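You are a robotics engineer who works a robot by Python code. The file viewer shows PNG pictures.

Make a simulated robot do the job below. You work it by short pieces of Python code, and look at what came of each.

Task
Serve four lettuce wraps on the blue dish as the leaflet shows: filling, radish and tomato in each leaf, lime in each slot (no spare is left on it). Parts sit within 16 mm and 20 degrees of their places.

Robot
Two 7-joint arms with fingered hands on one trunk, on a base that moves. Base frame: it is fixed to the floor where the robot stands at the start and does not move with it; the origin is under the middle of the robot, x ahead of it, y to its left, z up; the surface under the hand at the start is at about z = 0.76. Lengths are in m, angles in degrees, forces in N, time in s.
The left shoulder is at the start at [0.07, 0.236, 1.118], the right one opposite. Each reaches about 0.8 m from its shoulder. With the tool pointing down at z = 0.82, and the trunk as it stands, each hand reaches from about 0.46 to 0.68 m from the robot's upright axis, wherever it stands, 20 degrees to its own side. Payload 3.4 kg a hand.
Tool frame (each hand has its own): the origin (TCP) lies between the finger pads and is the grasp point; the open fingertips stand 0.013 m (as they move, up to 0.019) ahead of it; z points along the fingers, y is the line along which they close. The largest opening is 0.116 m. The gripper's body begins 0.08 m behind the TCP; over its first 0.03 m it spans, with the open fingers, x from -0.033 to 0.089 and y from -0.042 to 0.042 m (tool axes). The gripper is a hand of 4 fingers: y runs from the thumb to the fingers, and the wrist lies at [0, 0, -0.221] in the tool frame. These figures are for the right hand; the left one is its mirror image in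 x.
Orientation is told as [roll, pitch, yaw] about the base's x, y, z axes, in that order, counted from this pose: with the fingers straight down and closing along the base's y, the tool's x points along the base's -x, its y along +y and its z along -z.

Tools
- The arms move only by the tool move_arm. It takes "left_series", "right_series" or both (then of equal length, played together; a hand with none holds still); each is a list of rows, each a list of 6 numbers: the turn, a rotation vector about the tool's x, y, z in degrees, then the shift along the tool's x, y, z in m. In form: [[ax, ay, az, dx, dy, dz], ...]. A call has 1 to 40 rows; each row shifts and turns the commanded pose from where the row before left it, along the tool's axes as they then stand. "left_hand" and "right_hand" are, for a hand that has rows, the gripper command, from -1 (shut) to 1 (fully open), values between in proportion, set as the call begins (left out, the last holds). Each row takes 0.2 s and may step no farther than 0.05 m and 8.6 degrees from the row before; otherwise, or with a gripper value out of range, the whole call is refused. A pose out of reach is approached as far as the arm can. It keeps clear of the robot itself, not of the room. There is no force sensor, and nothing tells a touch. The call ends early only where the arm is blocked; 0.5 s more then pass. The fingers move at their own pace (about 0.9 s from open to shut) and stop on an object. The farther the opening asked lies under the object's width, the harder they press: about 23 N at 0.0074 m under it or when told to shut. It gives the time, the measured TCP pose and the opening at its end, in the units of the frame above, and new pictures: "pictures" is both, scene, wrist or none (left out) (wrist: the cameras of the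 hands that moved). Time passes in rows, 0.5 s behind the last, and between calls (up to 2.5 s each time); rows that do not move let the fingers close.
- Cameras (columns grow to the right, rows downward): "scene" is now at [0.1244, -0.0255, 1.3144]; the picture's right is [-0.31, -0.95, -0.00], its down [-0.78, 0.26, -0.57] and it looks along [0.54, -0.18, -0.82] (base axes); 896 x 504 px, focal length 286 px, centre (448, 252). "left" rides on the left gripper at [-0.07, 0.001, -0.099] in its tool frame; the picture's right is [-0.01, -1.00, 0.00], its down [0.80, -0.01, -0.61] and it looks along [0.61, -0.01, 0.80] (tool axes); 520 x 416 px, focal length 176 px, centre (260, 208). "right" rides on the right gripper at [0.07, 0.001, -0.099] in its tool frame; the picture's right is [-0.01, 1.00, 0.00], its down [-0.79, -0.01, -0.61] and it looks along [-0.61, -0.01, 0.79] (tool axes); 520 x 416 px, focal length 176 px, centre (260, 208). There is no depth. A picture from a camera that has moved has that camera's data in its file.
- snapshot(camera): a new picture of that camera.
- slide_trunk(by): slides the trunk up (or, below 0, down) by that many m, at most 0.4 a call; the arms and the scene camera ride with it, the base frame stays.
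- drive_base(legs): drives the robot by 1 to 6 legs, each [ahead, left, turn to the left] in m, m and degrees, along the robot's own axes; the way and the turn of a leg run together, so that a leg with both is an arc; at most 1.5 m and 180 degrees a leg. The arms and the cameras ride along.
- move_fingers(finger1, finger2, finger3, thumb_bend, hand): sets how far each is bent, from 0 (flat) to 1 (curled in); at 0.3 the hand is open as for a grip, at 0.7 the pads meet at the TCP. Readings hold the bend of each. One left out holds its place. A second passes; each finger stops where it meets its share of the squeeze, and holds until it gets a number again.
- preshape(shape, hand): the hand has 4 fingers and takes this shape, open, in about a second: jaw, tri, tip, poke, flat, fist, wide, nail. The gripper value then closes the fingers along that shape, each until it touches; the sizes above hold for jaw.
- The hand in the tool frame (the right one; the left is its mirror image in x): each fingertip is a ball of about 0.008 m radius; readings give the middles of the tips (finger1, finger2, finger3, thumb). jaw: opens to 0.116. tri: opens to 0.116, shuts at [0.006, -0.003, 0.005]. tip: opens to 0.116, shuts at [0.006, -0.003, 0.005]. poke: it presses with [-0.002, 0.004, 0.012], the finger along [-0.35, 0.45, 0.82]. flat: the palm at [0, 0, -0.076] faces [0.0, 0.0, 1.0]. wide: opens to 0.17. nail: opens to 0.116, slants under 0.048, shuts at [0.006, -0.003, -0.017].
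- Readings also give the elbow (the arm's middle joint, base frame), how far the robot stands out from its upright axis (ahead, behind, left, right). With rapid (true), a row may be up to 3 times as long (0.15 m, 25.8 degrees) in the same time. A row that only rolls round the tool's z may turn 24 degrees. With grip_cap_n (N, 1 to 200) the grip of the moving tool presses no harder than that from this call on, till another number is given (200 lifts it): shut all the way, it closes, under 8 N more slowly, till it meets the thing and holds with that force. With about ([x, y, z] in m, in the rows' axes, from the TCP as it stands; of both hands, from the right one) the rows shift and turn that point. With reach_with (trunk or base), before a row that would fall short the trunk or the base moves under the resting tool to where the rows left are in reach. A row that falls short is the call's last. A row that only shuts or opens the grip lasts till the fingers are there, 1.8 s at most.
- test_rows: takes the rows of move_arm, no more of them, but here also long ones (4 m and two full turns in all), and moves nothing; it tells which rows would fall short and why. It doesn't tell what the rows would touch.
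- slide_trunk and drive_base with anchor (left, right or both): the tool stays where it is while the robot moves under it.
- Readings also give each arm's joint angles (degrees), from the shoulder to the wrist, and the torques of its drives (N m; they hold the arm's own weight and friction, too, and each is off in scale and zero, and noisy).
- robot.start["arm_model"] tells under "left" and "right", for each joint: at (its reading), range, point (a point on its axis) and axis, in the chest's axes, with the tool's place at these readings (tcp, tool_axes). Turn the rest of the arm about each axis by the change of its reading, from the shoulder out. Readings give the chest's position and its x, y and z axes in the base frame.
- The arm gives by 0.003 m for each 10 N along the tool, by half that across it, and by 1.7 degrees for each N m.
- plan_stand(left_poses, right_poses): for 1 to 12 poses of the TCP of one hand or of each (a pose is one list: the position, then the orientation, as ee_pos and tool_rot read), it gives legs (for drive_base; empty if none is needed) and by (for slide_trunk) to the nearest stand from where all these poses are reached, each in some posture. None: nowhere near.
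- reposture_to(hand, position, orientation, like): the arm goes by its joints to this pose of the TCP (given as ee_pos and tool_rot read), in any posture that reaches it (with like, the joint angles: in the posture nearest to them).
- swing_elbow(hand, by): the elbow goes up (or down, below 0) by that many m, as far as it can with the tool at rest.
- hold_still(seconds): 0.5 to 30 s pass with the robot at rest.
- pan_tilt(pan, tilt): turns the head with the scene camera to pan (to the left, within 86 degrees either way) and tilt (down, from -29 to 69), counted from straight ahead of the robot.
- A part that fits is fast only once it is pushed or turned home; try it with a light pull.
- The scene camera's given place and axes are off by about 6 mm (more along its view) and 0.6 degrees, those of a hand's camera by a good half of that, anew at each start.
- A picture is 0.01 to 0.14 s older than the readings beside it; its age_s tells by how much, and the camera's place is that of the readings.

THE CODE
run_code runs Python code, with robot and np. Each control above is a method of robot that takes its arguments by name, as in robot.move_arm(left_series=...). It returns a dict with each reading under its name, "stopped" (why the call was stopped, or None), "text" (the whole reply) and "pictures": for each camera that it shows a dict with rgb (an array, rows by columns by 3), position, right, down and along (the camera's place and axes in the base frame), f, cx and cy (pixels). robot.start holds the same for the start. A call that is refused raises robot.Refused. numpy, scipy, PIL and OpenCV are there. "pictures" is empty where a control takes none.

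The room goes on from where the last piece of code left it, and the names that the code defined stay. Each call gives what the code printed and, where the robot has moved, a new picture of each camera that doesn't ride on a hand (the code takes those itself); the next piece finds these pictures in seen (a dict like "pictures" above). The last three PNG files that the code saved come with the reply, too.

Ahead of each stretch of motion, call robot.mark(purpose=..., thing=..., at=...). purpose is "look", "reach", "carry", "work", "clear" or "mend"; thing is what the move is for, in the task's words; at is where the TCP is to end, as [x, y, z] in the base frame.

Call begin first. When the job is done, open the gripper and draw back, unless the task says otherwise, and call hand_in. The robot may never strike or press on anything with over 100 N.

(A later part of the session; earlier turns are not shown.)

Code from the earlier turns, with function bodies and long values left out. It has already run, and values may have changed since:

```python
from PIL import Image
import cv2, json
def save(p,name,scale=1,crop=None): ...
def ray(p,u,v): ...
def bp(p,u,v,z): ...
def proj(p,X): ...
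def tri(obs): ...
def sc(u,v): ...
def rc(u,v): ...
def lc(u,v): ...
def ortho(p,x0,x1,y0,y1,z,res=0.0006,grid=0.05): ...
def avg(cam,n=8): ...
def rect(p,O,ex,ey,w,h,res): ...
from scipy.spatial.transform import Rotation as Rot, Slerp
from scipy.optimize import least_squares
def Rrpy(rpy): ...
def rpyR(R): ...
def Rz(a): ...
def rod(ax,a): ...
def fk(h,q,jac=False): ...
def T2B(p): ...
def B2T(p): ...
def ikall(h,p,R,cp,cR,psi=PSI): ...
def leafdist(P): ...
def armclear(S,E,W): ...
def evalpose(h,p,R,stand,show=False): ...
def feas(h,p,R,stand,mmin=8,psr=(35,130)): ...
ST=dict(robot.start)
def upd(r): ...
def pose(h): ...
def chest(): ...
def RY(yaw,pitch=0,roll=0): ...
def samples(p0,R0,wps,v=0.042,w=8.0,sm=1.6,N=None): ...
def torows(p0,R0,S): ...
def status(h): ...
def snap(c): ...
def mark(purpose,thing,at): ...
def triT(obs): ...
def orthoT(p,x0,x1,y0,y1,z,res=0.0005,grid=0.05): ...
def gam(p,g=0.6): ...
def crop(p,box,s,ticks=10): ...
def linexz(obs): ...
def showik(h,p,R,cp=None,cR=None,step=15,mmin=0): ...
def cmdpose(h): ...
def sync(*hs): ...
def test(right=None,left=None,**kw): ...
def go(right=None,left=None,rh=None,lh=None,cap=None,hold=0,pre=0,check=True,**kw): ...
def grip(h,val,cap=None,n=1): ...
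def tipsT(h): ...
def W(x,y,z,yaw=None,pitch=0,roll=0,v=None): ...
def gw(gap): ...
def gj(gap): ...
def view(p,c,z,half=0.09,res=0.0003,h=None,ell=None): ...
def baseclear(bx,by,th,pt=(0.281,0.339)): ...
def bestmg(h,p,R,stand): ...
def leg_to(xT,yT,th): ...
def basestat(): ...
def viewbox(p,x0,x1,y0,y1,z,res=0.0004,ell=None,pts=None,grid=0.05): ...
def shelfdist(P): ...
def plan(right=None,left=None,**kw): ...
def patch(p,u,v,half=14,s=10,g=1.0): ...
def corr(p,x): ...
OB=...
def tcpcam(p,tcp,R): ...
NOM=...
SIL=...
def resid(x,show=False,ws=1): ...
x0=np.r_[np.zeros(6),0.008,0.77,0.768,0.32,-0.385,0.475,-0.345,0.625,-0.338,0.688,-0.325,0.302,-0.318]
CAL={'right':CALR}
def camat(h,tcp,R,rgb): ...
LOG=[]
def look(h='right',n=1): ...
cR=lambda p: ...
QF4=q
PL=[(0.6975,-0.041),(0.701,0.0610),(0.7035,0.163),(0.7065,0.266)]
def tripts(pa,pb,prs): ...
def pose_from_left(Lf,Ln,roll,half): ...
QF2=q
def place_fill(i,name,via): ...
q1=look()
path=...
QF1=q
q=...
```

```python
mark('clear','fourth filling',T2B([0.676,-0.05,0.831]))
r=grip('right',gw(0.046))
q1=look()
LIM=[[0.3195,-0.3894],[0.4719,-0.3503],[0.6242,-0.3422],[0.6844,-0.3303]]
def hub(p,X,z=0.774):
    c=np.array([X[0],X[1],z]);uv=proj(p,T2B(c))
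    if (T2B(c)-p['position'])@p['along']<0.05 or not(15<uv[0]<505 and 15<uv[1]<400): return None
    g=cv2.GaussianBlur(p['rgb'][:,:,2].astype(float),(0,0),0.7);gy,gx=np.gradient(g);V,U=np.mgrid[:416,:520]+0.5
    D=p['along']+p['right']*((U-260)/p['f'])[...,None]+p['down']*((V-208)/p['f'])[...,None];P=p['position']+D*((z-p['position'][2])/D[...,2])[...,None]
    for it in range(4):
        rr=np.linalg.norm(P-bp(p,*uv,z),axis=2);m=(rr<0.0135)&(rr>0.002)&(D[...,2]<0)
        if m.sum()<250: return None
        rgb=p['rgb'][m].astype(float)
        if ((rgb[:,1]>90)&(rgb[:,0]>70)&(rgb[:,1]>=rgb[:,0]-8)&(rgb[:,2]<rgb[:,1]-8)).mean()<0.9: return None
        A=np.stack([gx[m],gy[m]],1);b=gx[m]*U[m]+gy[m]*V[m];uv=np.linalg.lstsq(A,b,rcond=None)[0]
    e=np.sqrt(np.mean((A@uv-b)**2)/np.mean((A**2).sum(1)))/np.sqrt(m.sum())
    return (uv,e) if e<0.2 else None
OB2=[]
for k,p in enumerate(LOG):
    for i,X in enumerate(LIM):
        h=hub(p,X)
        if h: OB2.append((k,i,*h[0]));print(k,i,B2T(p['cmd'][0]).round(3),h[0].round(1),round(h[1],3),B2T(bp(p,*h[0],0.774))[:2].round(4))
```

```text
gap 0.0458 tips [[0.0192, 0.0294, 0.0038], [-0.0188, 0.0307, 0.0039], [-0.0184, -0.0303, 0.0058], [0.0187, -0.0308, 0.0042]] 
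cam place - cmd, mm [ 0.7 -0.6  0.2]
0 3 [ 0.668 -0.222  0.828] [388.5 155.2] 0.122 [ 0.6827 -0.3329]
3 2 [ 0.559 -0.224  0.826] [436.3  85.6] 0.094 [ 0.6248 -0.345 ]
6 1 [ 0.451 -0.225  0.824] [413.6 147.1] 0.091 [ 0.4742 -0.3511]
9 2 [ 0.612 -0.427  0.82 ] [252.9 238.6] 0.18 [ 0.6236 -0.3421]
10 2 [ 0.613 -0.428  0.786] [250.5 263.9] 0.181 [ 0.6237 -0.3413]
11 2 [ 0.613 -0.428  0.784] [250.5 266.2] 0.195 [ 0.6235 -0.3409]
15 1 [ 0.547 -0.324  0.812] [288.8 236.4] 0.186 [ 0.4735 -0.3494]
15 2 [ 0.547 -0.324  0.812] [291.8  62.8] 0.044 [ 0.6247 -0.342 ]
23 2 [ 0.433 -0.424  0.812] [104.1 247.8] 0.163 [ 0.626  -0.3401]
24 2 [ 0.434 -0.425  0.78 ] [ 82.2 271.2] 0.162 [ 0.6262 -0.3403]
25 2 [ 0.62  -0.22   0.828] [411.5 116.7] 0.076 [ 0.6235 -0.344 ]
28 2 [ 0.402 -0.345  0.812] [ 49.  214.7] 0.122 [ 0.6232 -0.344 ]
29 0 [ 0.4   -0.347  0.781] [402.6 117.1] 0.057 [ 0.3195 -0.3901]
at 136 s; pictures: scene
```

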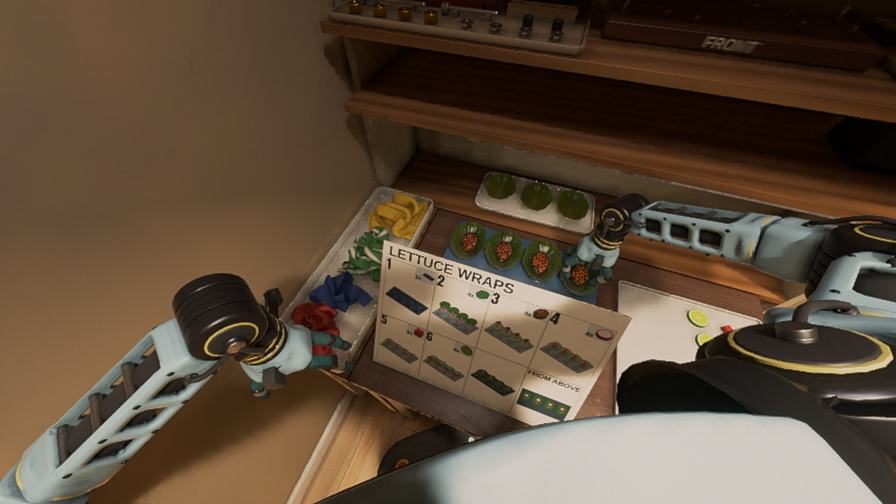

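```python
CN=np.stack([NOM['right'],NOM['down'],NOM['along']],1);U_,_,V_=np.linalg.svd(CN);CN=U_@V_
def camtcp(raw):
    C=np.stack([raw['right'],raw['down'],raw['along']],1);U,_,Vt=np.linalg.svd(C);R=U@Vt@CN.T;return raw['position']-R@NOM['position'],R
D1=[];D2=[]
for p in LOG:
    pc,Rc=p['cmd'];pm,Rm=p['meas'];pk,Rk=camtcp(p['raw'])
    D1.append(np.r_[1000*B2T(pm-pc),np.degrees(Rot.from_matrix(Rc.T@Rm).as_rotvec())]);D2.append(np.r_[1000*Rc.T@(pk-pm),np.degrees(Rot.from_matrix(Rm.T@Rk).as_rotvec())])
print(np.mean(D1,0).round(2),np.std(D1,0).round(2));print(np.mean(D2,0).round(2),np.std(D2,0).round(2))
def bestpose(p):
    pc,Rc=p['cmd'];pm,Rm=p['meas'];pk,Rk=camtcp(p['raw'])
    return (pc+pm+pk)/3,Rot.from_matrix(np.array([Rc,Rm,Rk])).mean().as_matrix()
def nomcam(tcp,R):
    q=dict(NOM);q['position']=tcp+R@NOM['position']
    for k in('right','down','along'): q[k]=R@NOM[k]
    return q
OBA=[(nomcam(*bestpose(LOG[k])),i,u,v) for k,i,u,v in OB2]+[(nomcam(*bestpose(QF1)),0,376,96.3),(nomcam(*bestpose(QF4)),3,204.3,244),(nomcam(*bestpose(QF2)),3,62.5,254)]
OBold=list(OB);OB=OBold+OBA
def resid2(x):
    r=[]
    for p,i,u,v in OB:
        X=T2B([x[9+2*i],x[10+2*i],x[7] if i<4 else x[8]]);c=corr(p,x[:6]);dist=(X-c['position'])@c['along'];r+=list((proj(c,X)-[u,v])/np.hypot(0.5,175*0.0008/dist))
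    c=corr(NOM,x[:6])
    for t,uvs in SIL:
        for u,v in uvs:
            d=ray(c,u,v);w=np.array(t)-c['position'];r.append((np.linalg.norm(w-(w@d)*d)-x[6])/0.001)
    r+=list(x[:3]/0.004)+list(x[3:6]/0.5)+[(x[6]-0.008)/0.001]
    return np.array(r)
s=least_squares(resid2,x0,x_scale=np.r_[[0.001]*3,[0.3]*3,[0.001]*13]);print(s.x.round(4));print(s.fun.round(1));print(np.sqrt(np.diag(np.linalg.inv(s.jac.T@s.jac))).round(4))
CAL['right']=s.x[:6];LIM=s.x[9:17].reshape(4,2);ZL=s.x[7]
def repose(p):
    q=camat('right',*bestpose(p),p['rgb']);return q
Image.fromarray(np.hstack([crop(gam(QF2,0.8),(30,220,130,275),8,10),crop(gam(QF1,1.0),(40,120,140,175),8,10)])).save('a.png')
Image.fromarray(np.vstack([np.hstack([viewbox(repose(p),0.47,0.71,-0.475,-0.3,z,0.0004,grid=0.02) for p in (QF4,LOG[10],QF1,LOG[25])]) for z in (0.773,)])).save('b.png')
```

```text
[ 0.36  0.46  0.45  0.03 -0.05 -0.01] [0.82 0.66 1.02 0.15 0.15 0.15]
[ 0.13  0.19  0.8   0.02 -0.02  0.12] [1.04 0.98 0.88 0.07 0.1  0.07]
[-4.900e-03 -3.200e-03  1.000e-04 -2.704e-01  1.290e-01 -1.937e-01
  7.900e-03  7.727e-01  7.713e-01  3.204e-01 -3.898e-01  4.734e-01
 -3.502e-01  6.239e-01 -3.425e-01  6.832e-01 -3.305e-01  3.032e-01
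 -3.249e-01]
[ 0.4  1.9  0.2  0.2 -0.1  0.4  0.9 -0.2 -0.5  0.1 -0.4 -0.6 -0.3 -0.7
 -0.1 -0.8  1.6  0.3 -2.2 -0.3  0.8  0.9  0.8  0.3  1.2 -0.2  1.4 -0.1
  1.5  0.1 -1.2  0.   0.2 -0.6 -0.5  0.3 -0.  -1.  -1.9  0.6 -0.1  1.2
 -0.1 -0.3 -0.3 -0.2 -0.3 -0.4  0.3 -0.5  0.3 -0.5 -0.6 -1.1  0.7 -0.7
 -0.7 -0.2 -0.8  0.9  0.9 -0.8  0.1  1.5  0.9  0.7 -0.9  0.7 -1.   0.6
 -0.1  0.   0.9 -0.3  0.2 -0.4  0.4  0.5 -1.5  0.1  0.6  0.1  0.4 -0.8
 -0.2  0.5 -1.2 -0.8  0.  -0.5  0.3 -0.4 -0.1]
[0.0005 0.0008 0.0012 0.0938 0.0911 0.092  0.0007 0.0014 0.0018 0.0005
 0.0005 0.0006 0.0005 0.0004 0.0004 0.0006 0.0006 0.0006 0.0007]
at 136 s; pictures: a.png, b.png
```

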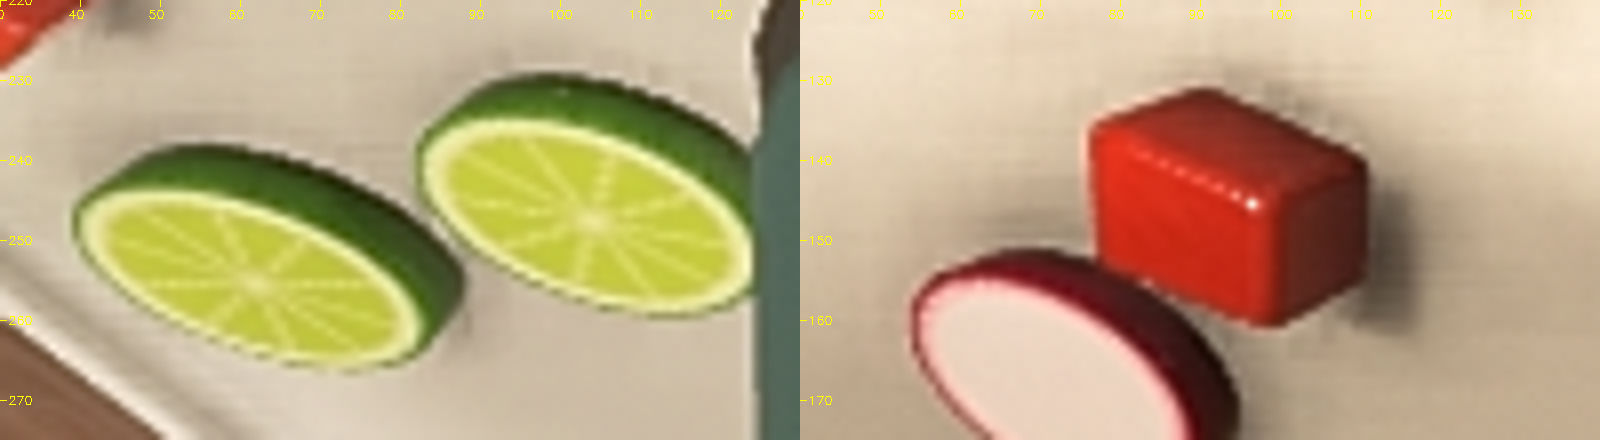

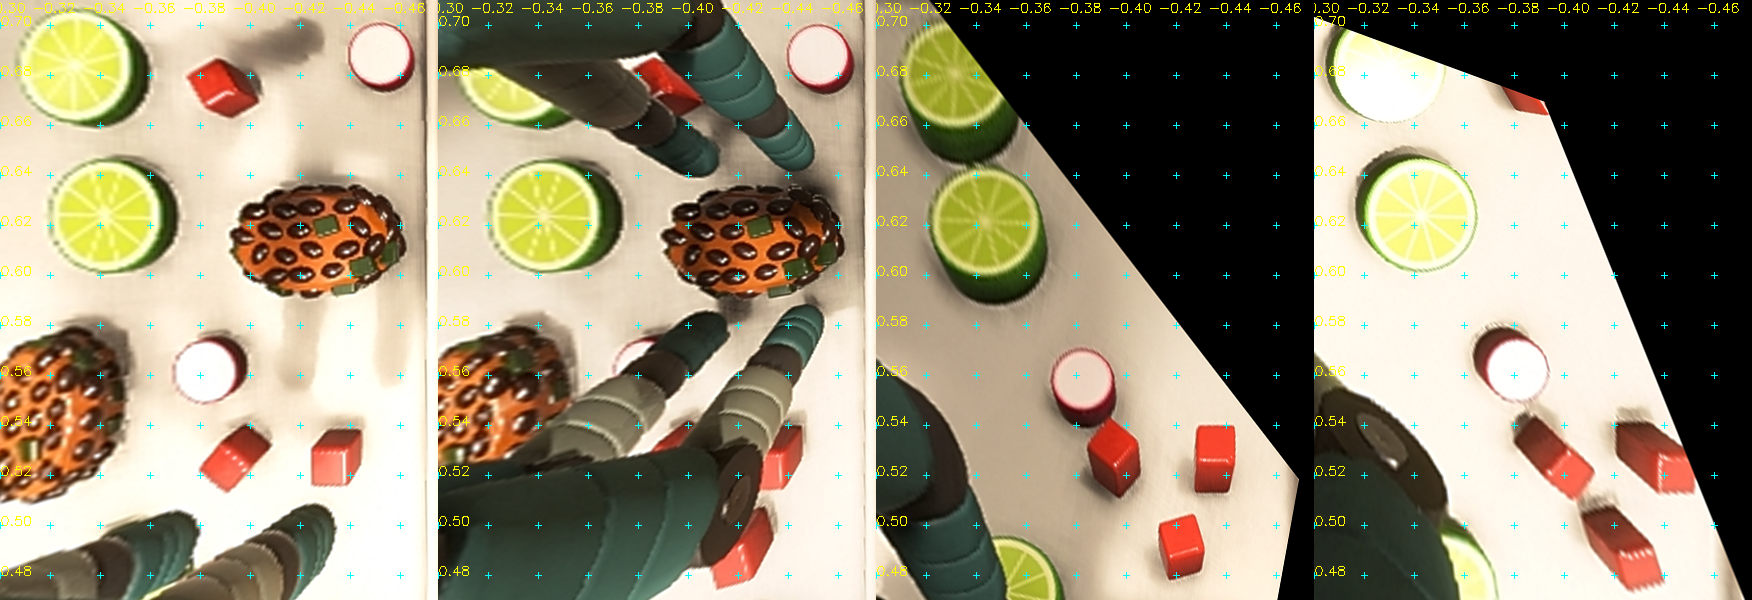

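```python
mark('reach','first radish slice',T2B([0.555,-0.383,0.765]))
r=go(right=[W(0.6965,-0.041,0.807,178,v=0.012),W(0.675,-0.047,0.83,178,v=0.025),W(0.62,-0.2,0.825,178),W(0.555,-0.383,0.805,178)])
r=upd(robot.preshape(shape='nail',hand='right'))
print({k:r[k] for k in r if k.startswith('right')})
q=look();save(gam(q,0.8),'a.png',2)
Image.fromarray(view(gam(q1,0.8),PL[0],0.795,0.08,0.00025,None,[(*PL[0],0.066,0.049,-2),(*PL[0],0.03,0.019,-2)])).save('b.png')
```

```text
R T=[0.5557, -0.3816, 0.8064] rpyT=[-0.1, 0.1, 177.8] gap=0.0460 q=[53, 113, -123, 83, -47, 31, -110] psi=155 elbowT=[0.403, -0.297, 1.28] clear=0.273 chestT=[0.101, 0.095, 1.241] t=138.7
   err mm [0.7 1.4 1.4]
{'right_ee_pos': [0.5028, -0.4491, 0.8064], 'right_tool_rot': [0.2, 0.0, 170.4], 'right_finger_gap': 0.1151, 'right_shape': 'nail', 'right_bend': [0.31, 0.31, 0.31, 0.3], 'right_fingertips': [[0.0201, 0.0646, 0.0049], [-0.0187, 0.0644, 0.0048], [-0.0188, -0.0649, 0.0045], [0.0189, -0.0643, 0.0057]], 'right_joint angles': [53.0, 113.2, -122.9, 82.7, -47.0, 30.5, -109.9], 'right_joint torques': [-1.72, 8.64, 1.57, -2.68, 0.08, 0.07, 0.0], 'right_elbow': [0.3599, -0.3435, 1.2762]}
cam place - cmd, mm [ 0.9  0.4 -0.1]
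at 140 s; pictures: scene, a.png, b.png
```

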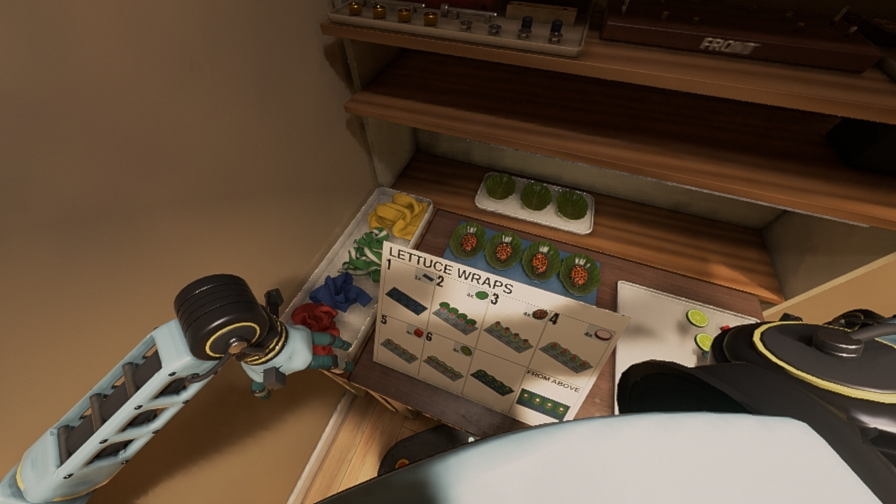

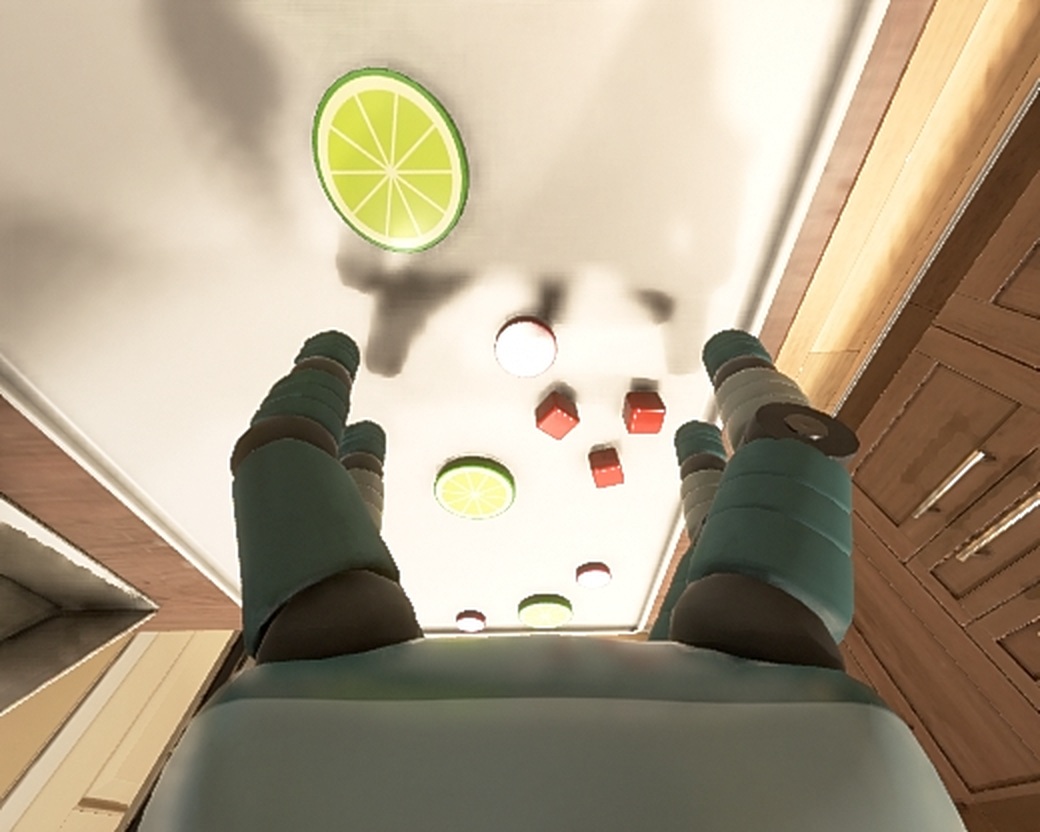

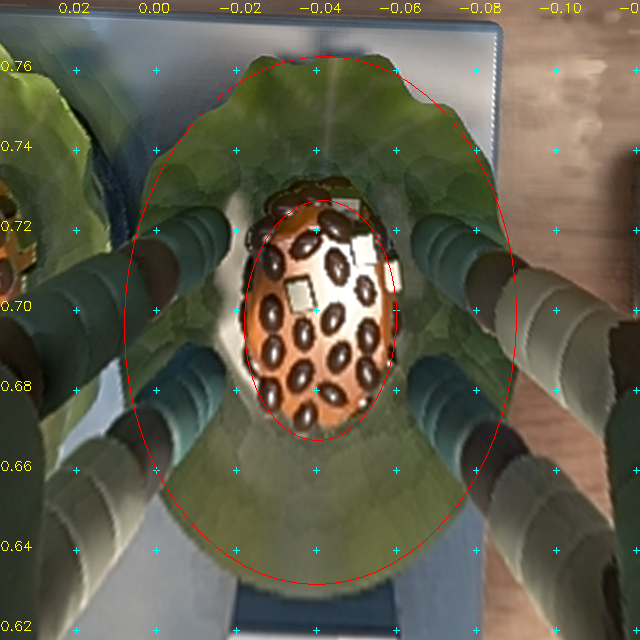

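```python
QR3=q
r=go(right=[W(0.555,-0.383,0.792,178,v=0.004)],rh=gj(0.036),hold=2)
print(ST['right_fingertips'],ST['right_bend']);print(tipsT('right'))
q=look();save(gam(q,0.8),'a.png',2)
Image.fromarray(np.hstack([view(p,(0.56,-0.383),0.770,0.05,0.00016,'right',[(0.561,-0.383,0.0125,0.0125,0)]) for p in (QR3,q)])).save('b.png')
```

```text
R T=[0.5554, -0.3813, 0.7937] rpyT=[0.2, 0.0, 177.7] gap=0.0357 q=[55, 111, -126, 81, -45, 29, -111] psi=158 elbowT=[0.412, -0.295, 1.273] clear=0.271 chestT=[0.101, 0.095, 1.241] t=141.6
   err mm [0.4 1.7 1.7]
[[0.0187, 0.0252, -0.0162], [-0.0189, 0.0253, -0.0173], [-0.019, -0.0256, -0.017], [0.0188, -0.0252, -0.0178]] [0.61, 0.61, 0.62, 0.48]
[[ 0.573  -0.4072  0.81  ]
 [ 0.5355 -0.4058  0.8111]
 [ 0.5374 -0.3549  0.8106]
 [ 0.5752 -0.3568  0.8114]]
cam place - cmd, mm [-0.9  0.2  0.9]
at 142 s; pictures: scene, a.png, b.png
```

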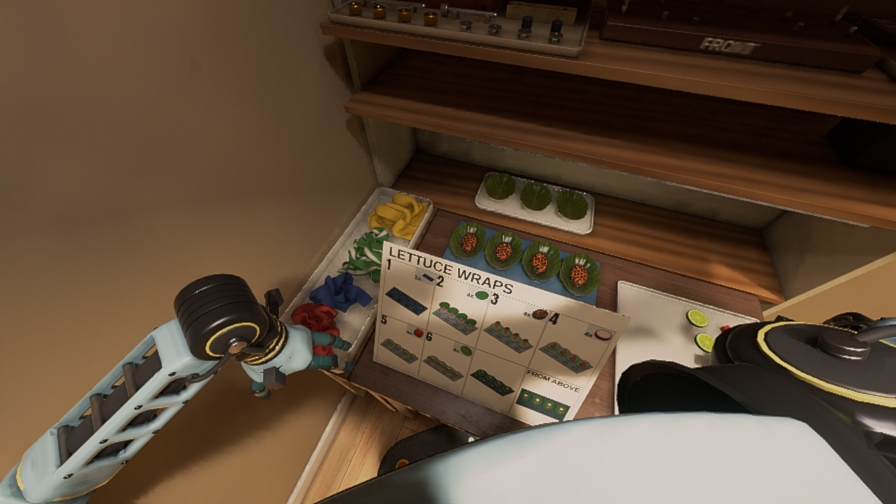

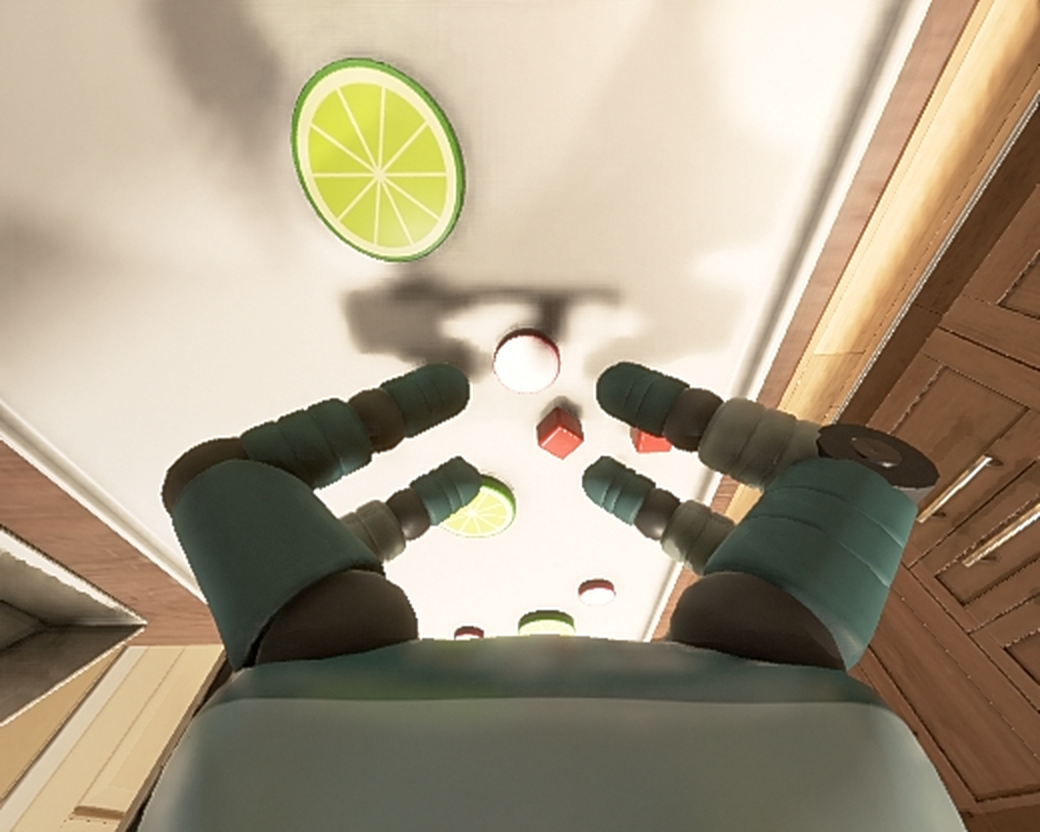

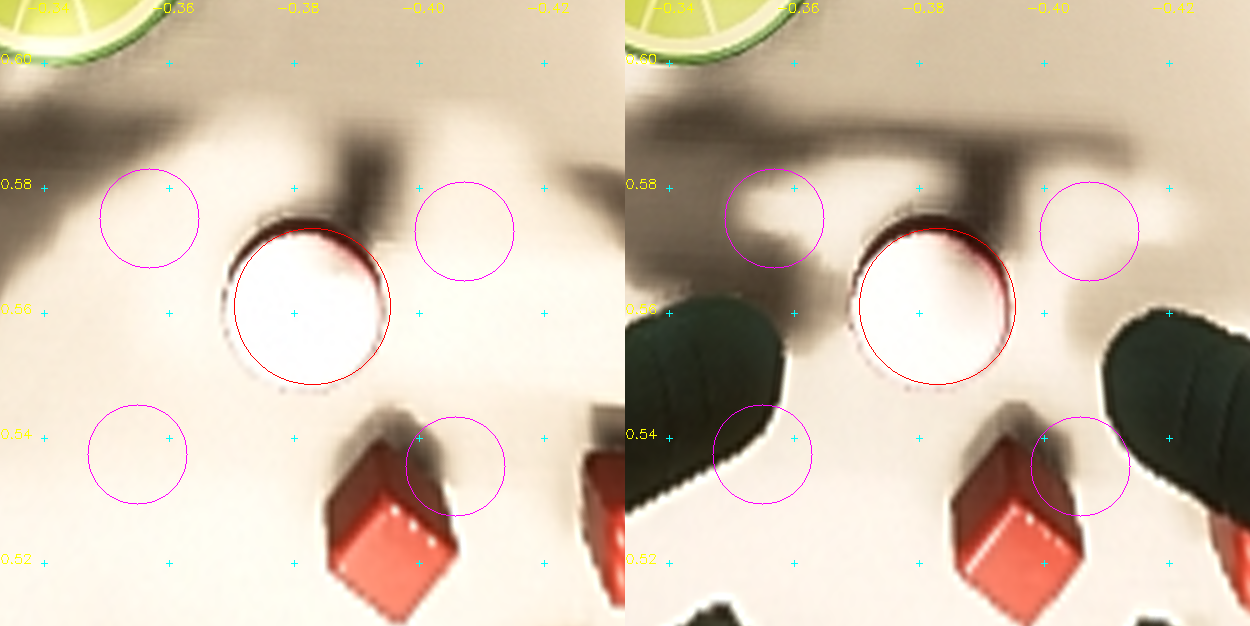

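```python
def PP(x,y,z,yaw,tilt=15,v=None,off=(-0.019,0,-0.017)):
    R=RY(yaw,tilt);w=(T2B([x,y,z])-R@np.array(off),R)
    return w+(v,) if v else w
def zoom(p,box=(170,150,360,300),s=6,g=0.8): return crop(gam(p,g),box,s,0)
mark('reach','first radish slice',PP(0.5608,-0.382,0.773,178)[0])
r=go(right=[PP(0.5608,-0.382,0.792,178,v=0.015),PP(0.5608,-0.382,0.7775,178,v=0.01)])
print(tipsT('right'),ST['right_joint torques'])
q=look();Image.fromarray(zoom(q)).save('a.png')
Image.fromarray(view(q,(0.56,-0.383),0.771,0.05,0.00016,'right',[(0.5608,-0.382,0.0125,0.0125,0)])).save('b.png')
```

```text
R T=[0.5849, -0.382, 0.7677] rpyT=[0.2, 14.9, 177.8] gap=0.0358 q=[74, 114, -143, 81, -39, 14, -123] psi=152 elbowT=[0.388, -0.306, 1.241] clear=0.270 chestT=[0.101, 0.095, 1.241] t=143.2
   err mm [1.3 0.8 1.7]
[[ 0.5978 -0.4076  0.7882]
 [ 0.5612 -0.4063  0.7796]
 [ 0.5632 -0.3555  0.7792]
 [ 0.5995 -0.3573  0.7897]] [-2.02, 3.28, 1.66, -2.45, 0.11, -0.12, 0.06]
cam place - cmd, mm [-0.4  0.2  0.8]
at 143 s; pictures: scene, a.png, b.png
```

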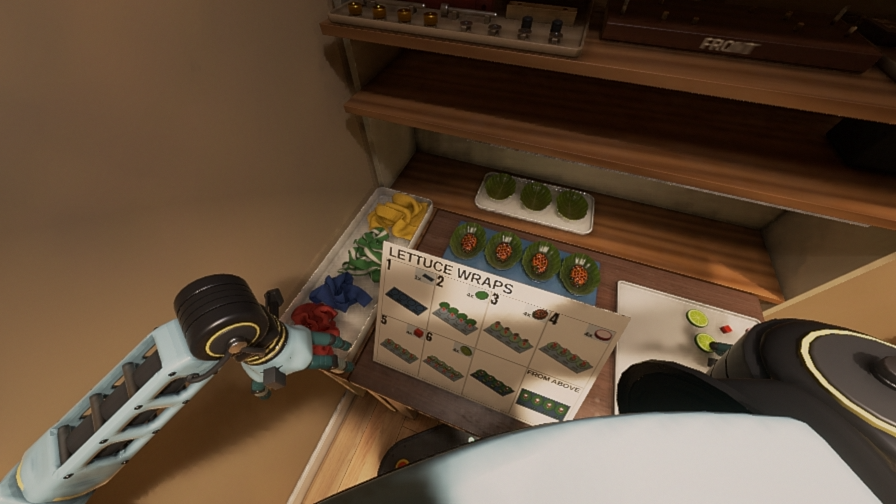

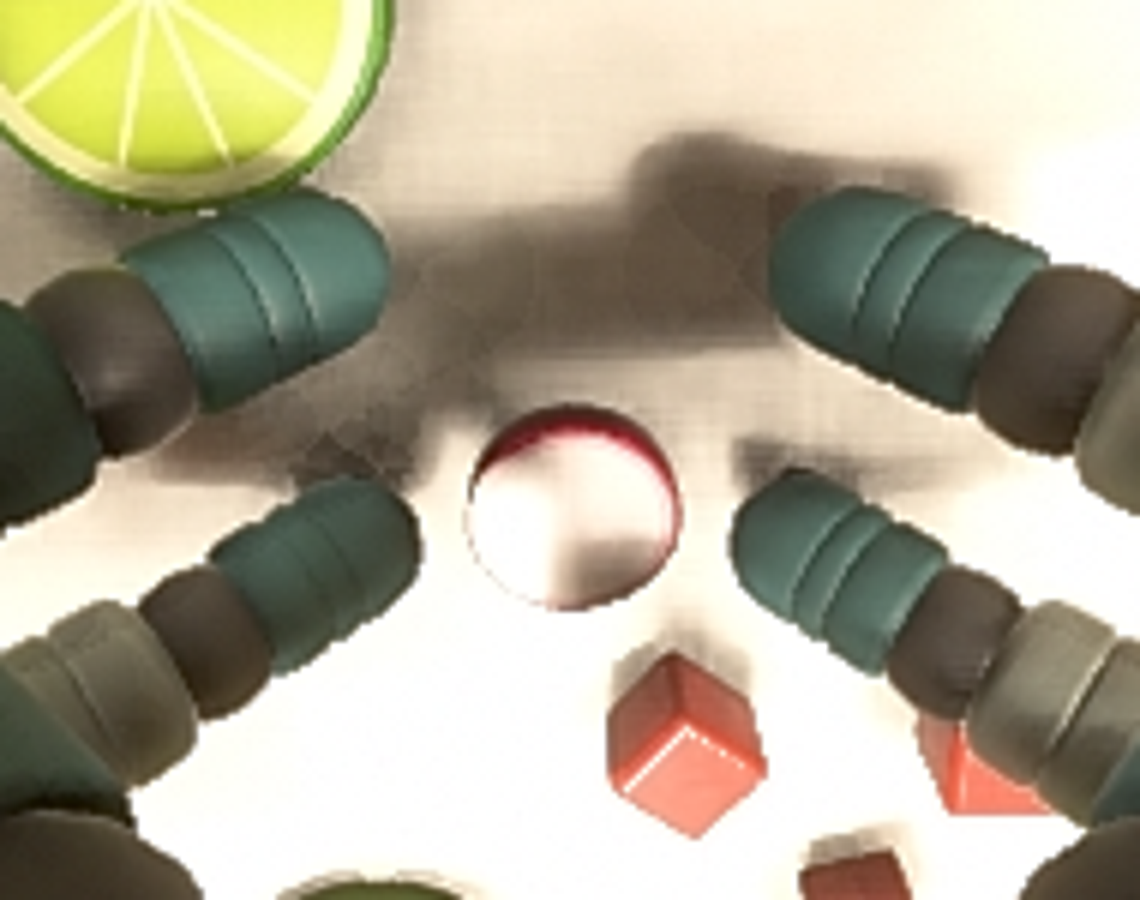

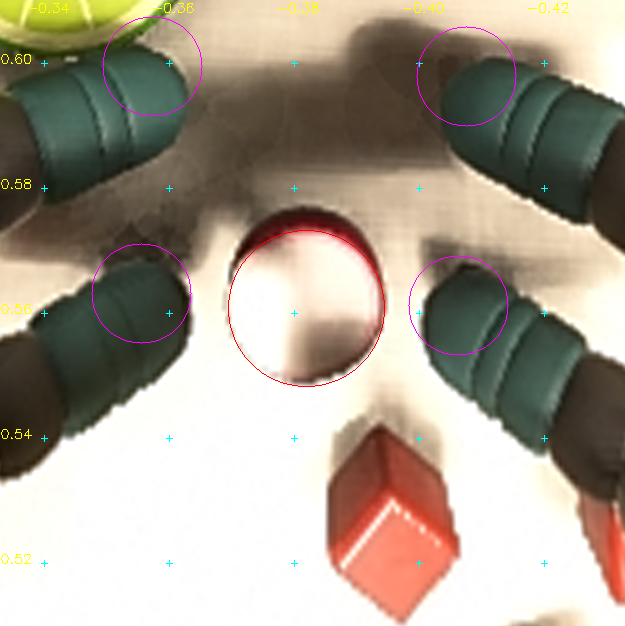

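```python
r=go(right=[PP(0.5605,-0.382,0.7718,178,v=0.006)],sm=0.5)
print(tipsT('right'),ST['right_joint torques'])
qa=look()
r=grip('right',-1,cap=5)
qb=look()
mark('carry','first radish slice',T2B([0.74,0.266,0.795]))
r=go(right=[PP(0.5605,-0.382,0.795,178,v=0.008)],sm=1)
print(ST['right_fingertips'])
q=look();Image.fromarray(np.hstack([zoom(p,(210,165,320,275),5) for p in (qa,qb,q)])).save('a.png')
```

```text
R T=[0.5834, -0.3816, 0.7651] rpyT=[0.3, 14.8, 177.8] gap=0.0352 q=[76, 113, -145, 80, -39, 14, -123] psi=153 elbowT=[0.388, -0.307, 1.241] clear=0.270 chestT=[0.101, 0.096, 1.241] t=143.9
   err mm [0.2 1.2 4.8]
[[ 0.5963 -0.4072  0.7857]
 [ 0.5597 -0.4059  0.7771]
 [ 0.5617 -0.355   0.7766]
 [ 0.598  -0.3568  0.787 ]] [-2.42, 2.38, 0.26, -1.44, 0.07, 0.28, 0.02]
cam place - cmd, mm [0.5 0.1 1.6]
gap 0.0059 tips [[0.0188, 0.0073, -0.0181], [-0.0191, 0.0177, -0.0175], [-0.0187, -0.0188, -0.0181], [0.0194, -0.0051, -0.0188]] 
cam place - cmd, mm [-0.6 -0.8  0.6]
R T=[0.5827, -0.382, 0.7827] rpyT=[0.2, 14.8, 177.8] gap=0.0001 q=[68, 115, -137, 83, -40, 14, -121] psi=152 elbowT=[0.383, -0.306, 1.256] clear=0.272 chestT=[0.102, 0.095, 1.242] t=150.4
   err mm [-0.6  0.8 -0.8]
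[[0.0191, 0.0055, -0.0156], [-0.0191, 0.0103, -0.0178], [-0.0187, -0.0091, -0.0185], [0.0186, -0.0058, -0.0161]]
cam place - cmd, mm [-0.2 -0.8 -2. ]
at 150 s; pictures: scene, a.png
```

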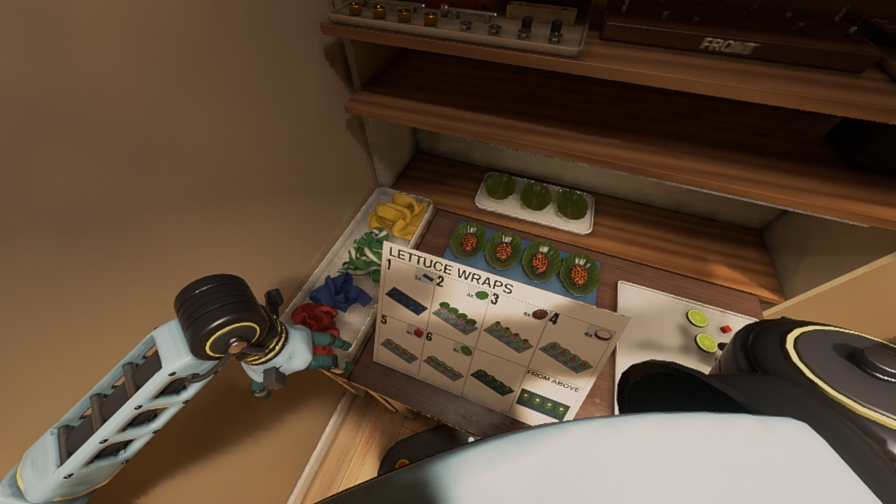

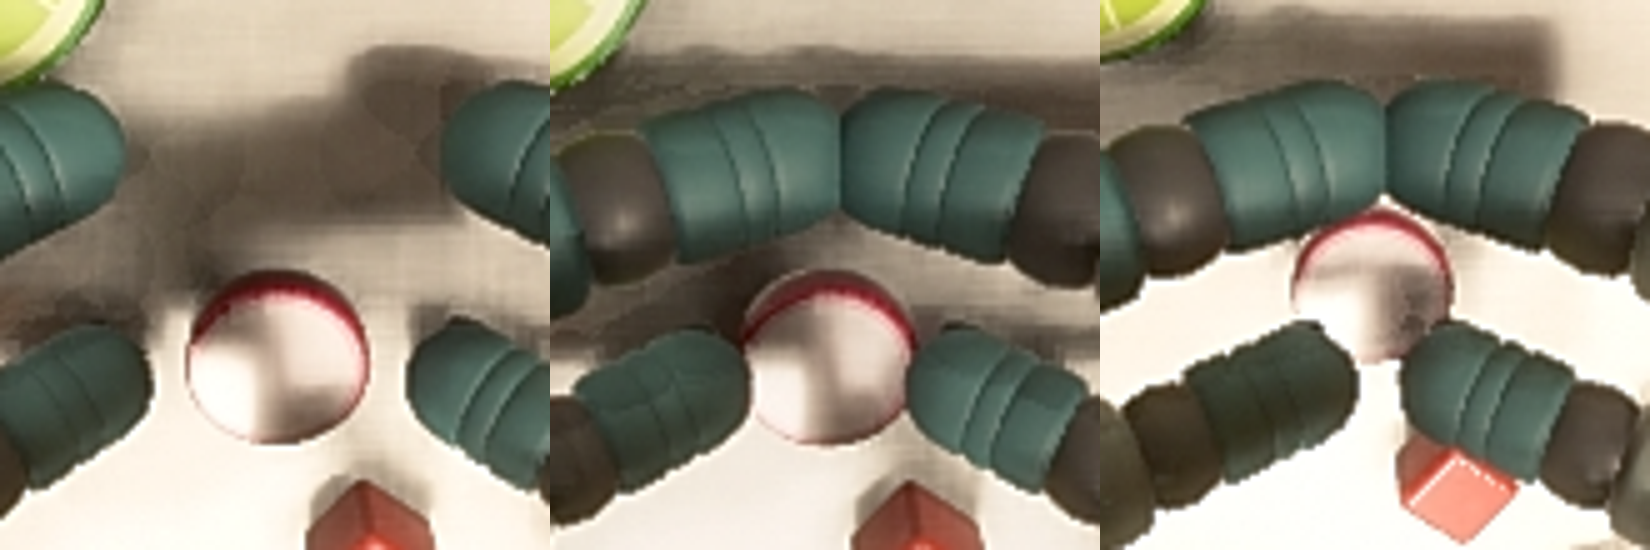

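```python
QN=look(n=6)
Image.fromarray(np.hstack([crop(gam(QN,0.55),(215,175,315,265),9,10),crop(gam(qa,0.55),(275,175,360,265),9,10)])).save('a.png')
Lq=avg('left',4);Sq=avg('scene',6)
Image.fromarray(np.hstack([crop(gam(Sq,0.7),(310,320,370,385),12,10),crop(gam(Sq,0.7),(235,360,295,425),12,10)])).save('b.png')
Image.fromarray(view(QN,(0.56,-0.383),0.771,0.05,0.00016,'right',[(0.5608,-0.382,0.0125,0.0125,0)])).save('c.png')
```

```text
cam place - cmd, mm [-0.2 -0.8 -2. ]
at 150 s; pictures: a.png, b.png, c.png
```

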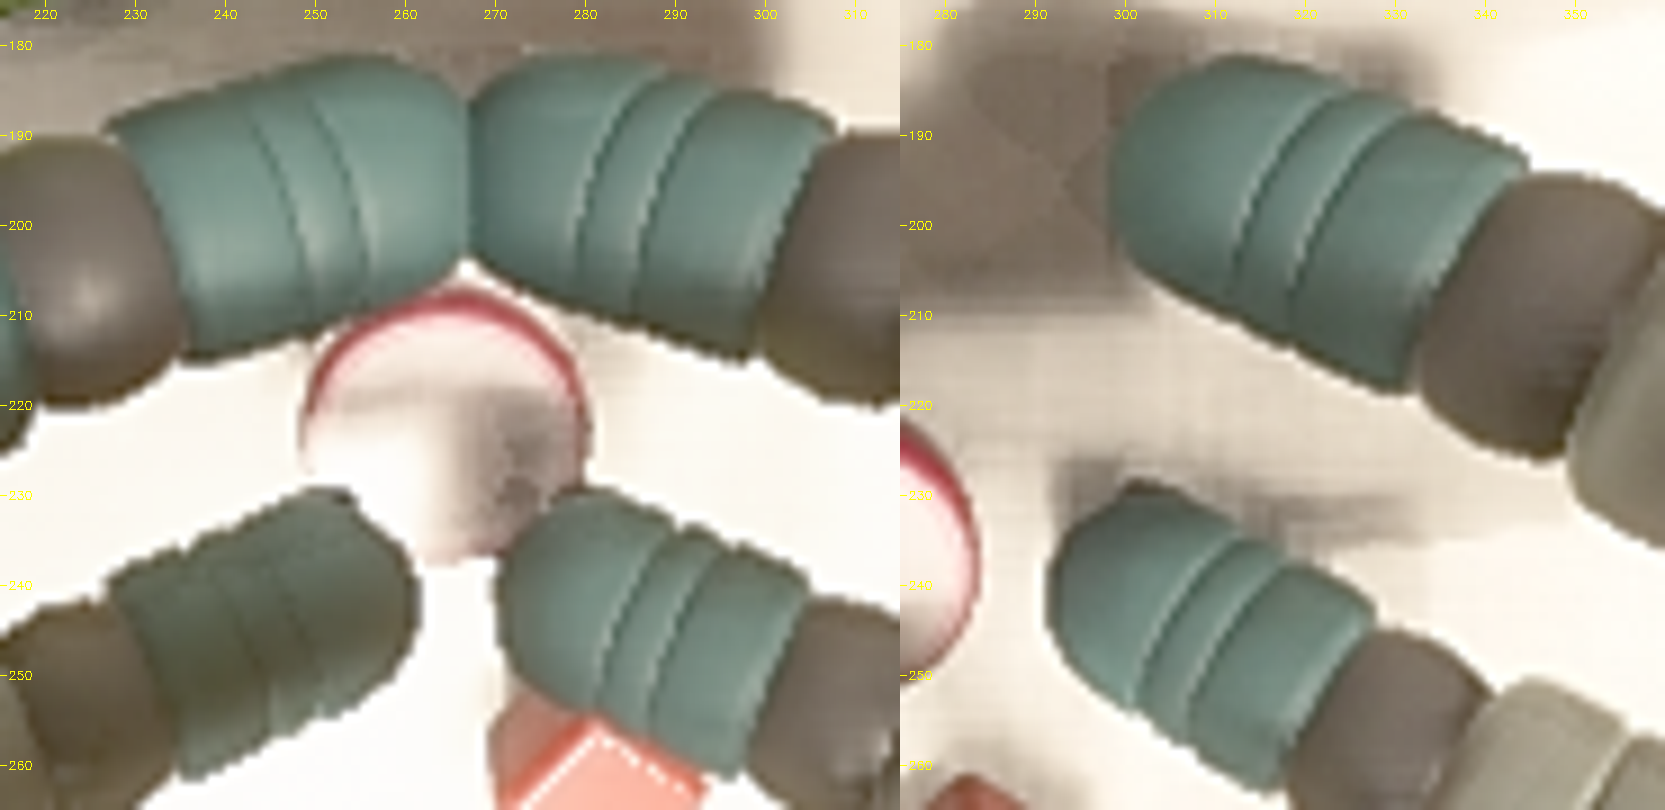

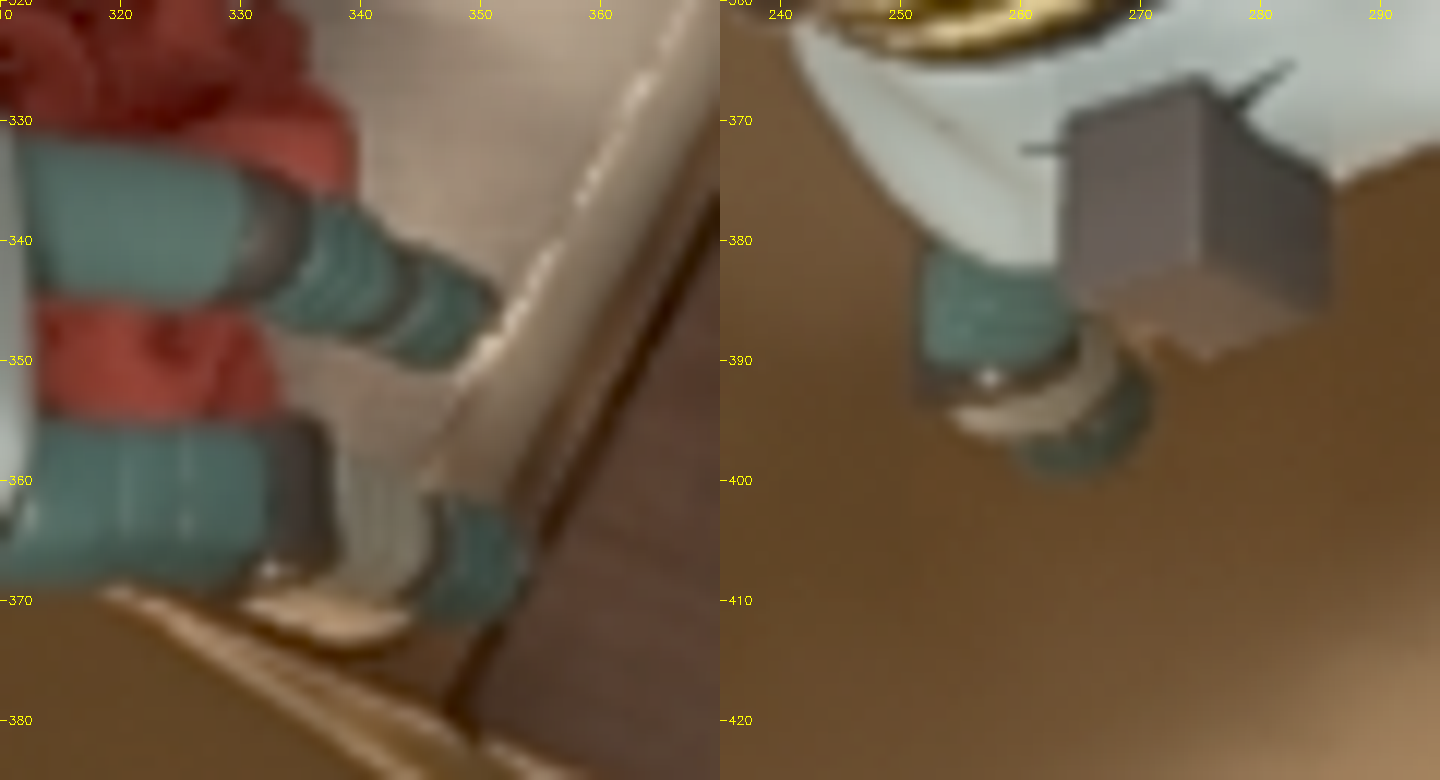

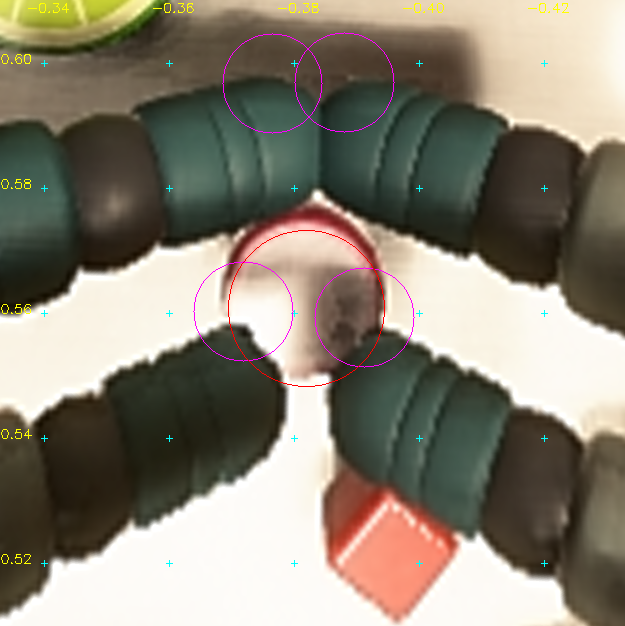

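```python
def PF(x,y,z,yaw,tilt=0,v=None): return PP(x,y,z,yaw,tilt,v,(0.019,0,-0.017))
mark('mend','first radish slice',PF(0.561,-0.382,0.774,45)[0])
r=go(right=[PF(0.561,-0.382,0.80,150),PF(0.561,-0.382,0.797,45),PF(0.561,-0.382,0.779,45,v=0.01)],rh=gj(0.034))
print(tipsT('right'),ST['right_joint torques'])
q=look();Image.fromarray(zoom(q)).save('a.png')
Image.fromarray(view(q,(0.56,-0.383),0.771,0.06,0.00018,'right',[(0.5608,-0.382,0.0125,0.0125,0)])).save('b.png')
```

```text
R T=[0.5741, -0.368, 0.7615] rpyT=[0.1, 0.2, 45.0] gap=0.0334 q=[17, 98, -102, 75, -14, 24, 4] psi=173 elbowT=[0.465, -0.267, 1.25] clear=0.258 chestT=[0.102, 0.096, 1.241] t=155.1
   err mm [-0.3  0.5 -0.5]
[[ 0.5426 -0.3633  0.779 ]
 [ 0.5697 -0.3368  0.7786]
 [ 0.6048 -0.3719  0.778 ]
 [ 0.5783 -0.3991  0.7782]] [0.37, 13.99, 0.34, -3.11, 0.03, 0.01, -0.04]
cam place - cmd, mm [-1.1 -1.  -1.1]
at 155 s; pictures: scene, a.png, b.png
```

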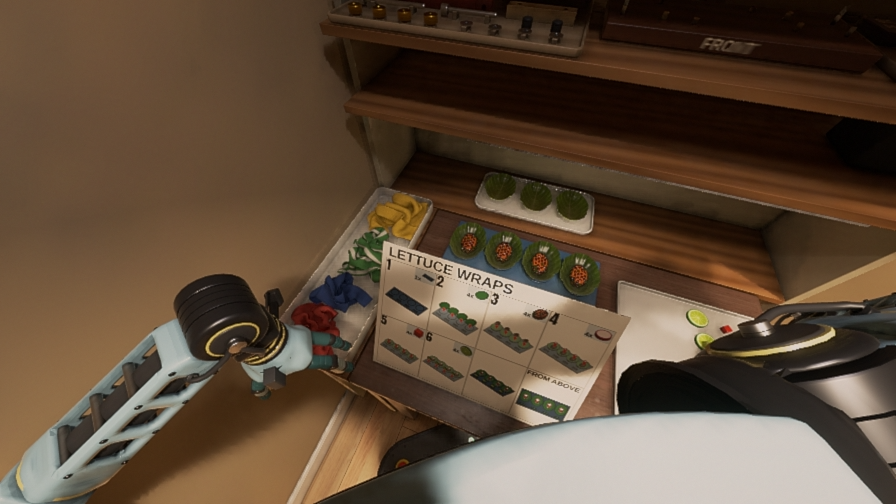

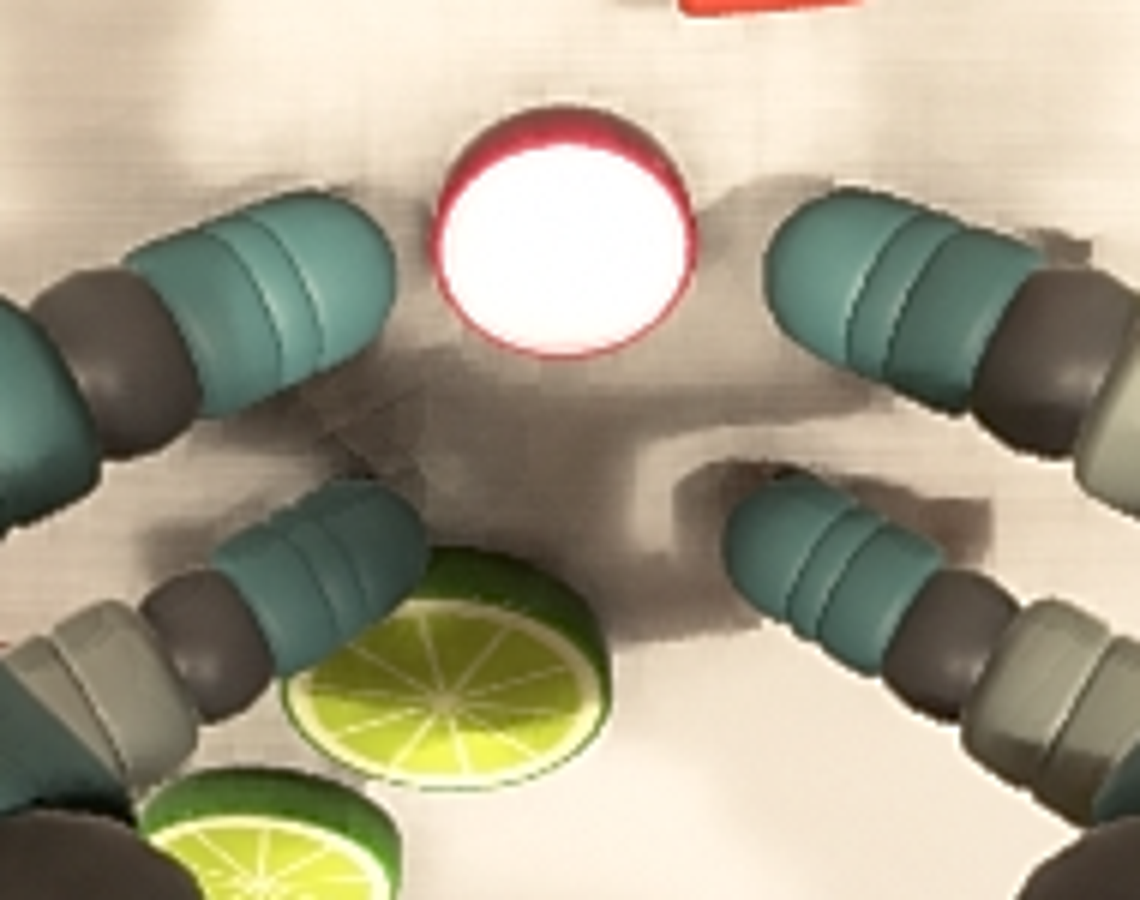

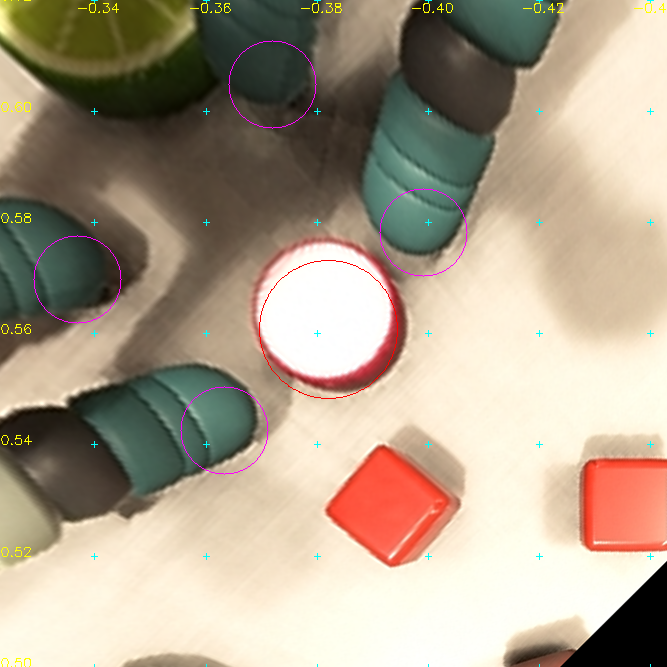

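```python
r=go(right=[PF(0.563,-0.382,0.7735,45,v=0.005)],sm=0.5)
print(tipsT('right'),ST['right_joint torques'],ST['right_fingertips'])
qa=look()
r=grip('right',gj(0.014),cap=5)
print(tipsT('right'),ST['right_joint torques'])
qb=look()
Image.fromarray(np.hstack([zoom(p,(215,155,315,255),8) for p in (qa,qb)])).save('a.png')
```

```text
R T=[0.5752, -0.369, 0.7587] rpyT=[0.0, 0.2, 45.0] gap=0.0333 q=[18, 97, -102, 74, -13, 24, 4] psi=174 elbowT=[0.468, -0.265, 1.248] clear=0.257 chestT=[0.102, 0.096, 1.241] t=155.8
   err mm [-1.2 -0.4  2.2]
[[ 0.5438 -0.3643  0.7762]
 [ 0.5708 -0.3378  0.7757]
 [ 0.606  -0.3728  0.7749]
 [ 0.5794 -0.4001  0.7755]] [0.8, 12.71, 0.41, -2.88, 0.13, 0.03, 0.0] [[0.019, 0.0256, -0.0174], [-0.0189, 0.0252, -0.0171], [-0.019, -0.0245, -0.0163], [0.0191, -0.0249, -0.0167]]
cam place - cmd, mm [-1.7 -2.   1.7]
gap 0.0219 tips [[0.0189, 0.0194, -0.0176], [-0.0193, 0.0163, -0.0194], [-0.019, -0.0156, -0.0186], [0.0187, -0.0196, -0.0172]] 
[[ 0.5493 -0.3678  0.7738]
 [ 0.5785 -0.3429  0.7754]
 [ 0.6008 -0.3657  0.7746]
 [ 0.577  -0.3952  0.7734]] [0.33, 13.55, 0.06, -2.81, 0.06, -0.02, -0.01]
cam place - cmd, mm [-0.7 -1.5  0.5]
at 157 s; pictures: scene, a.png
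```

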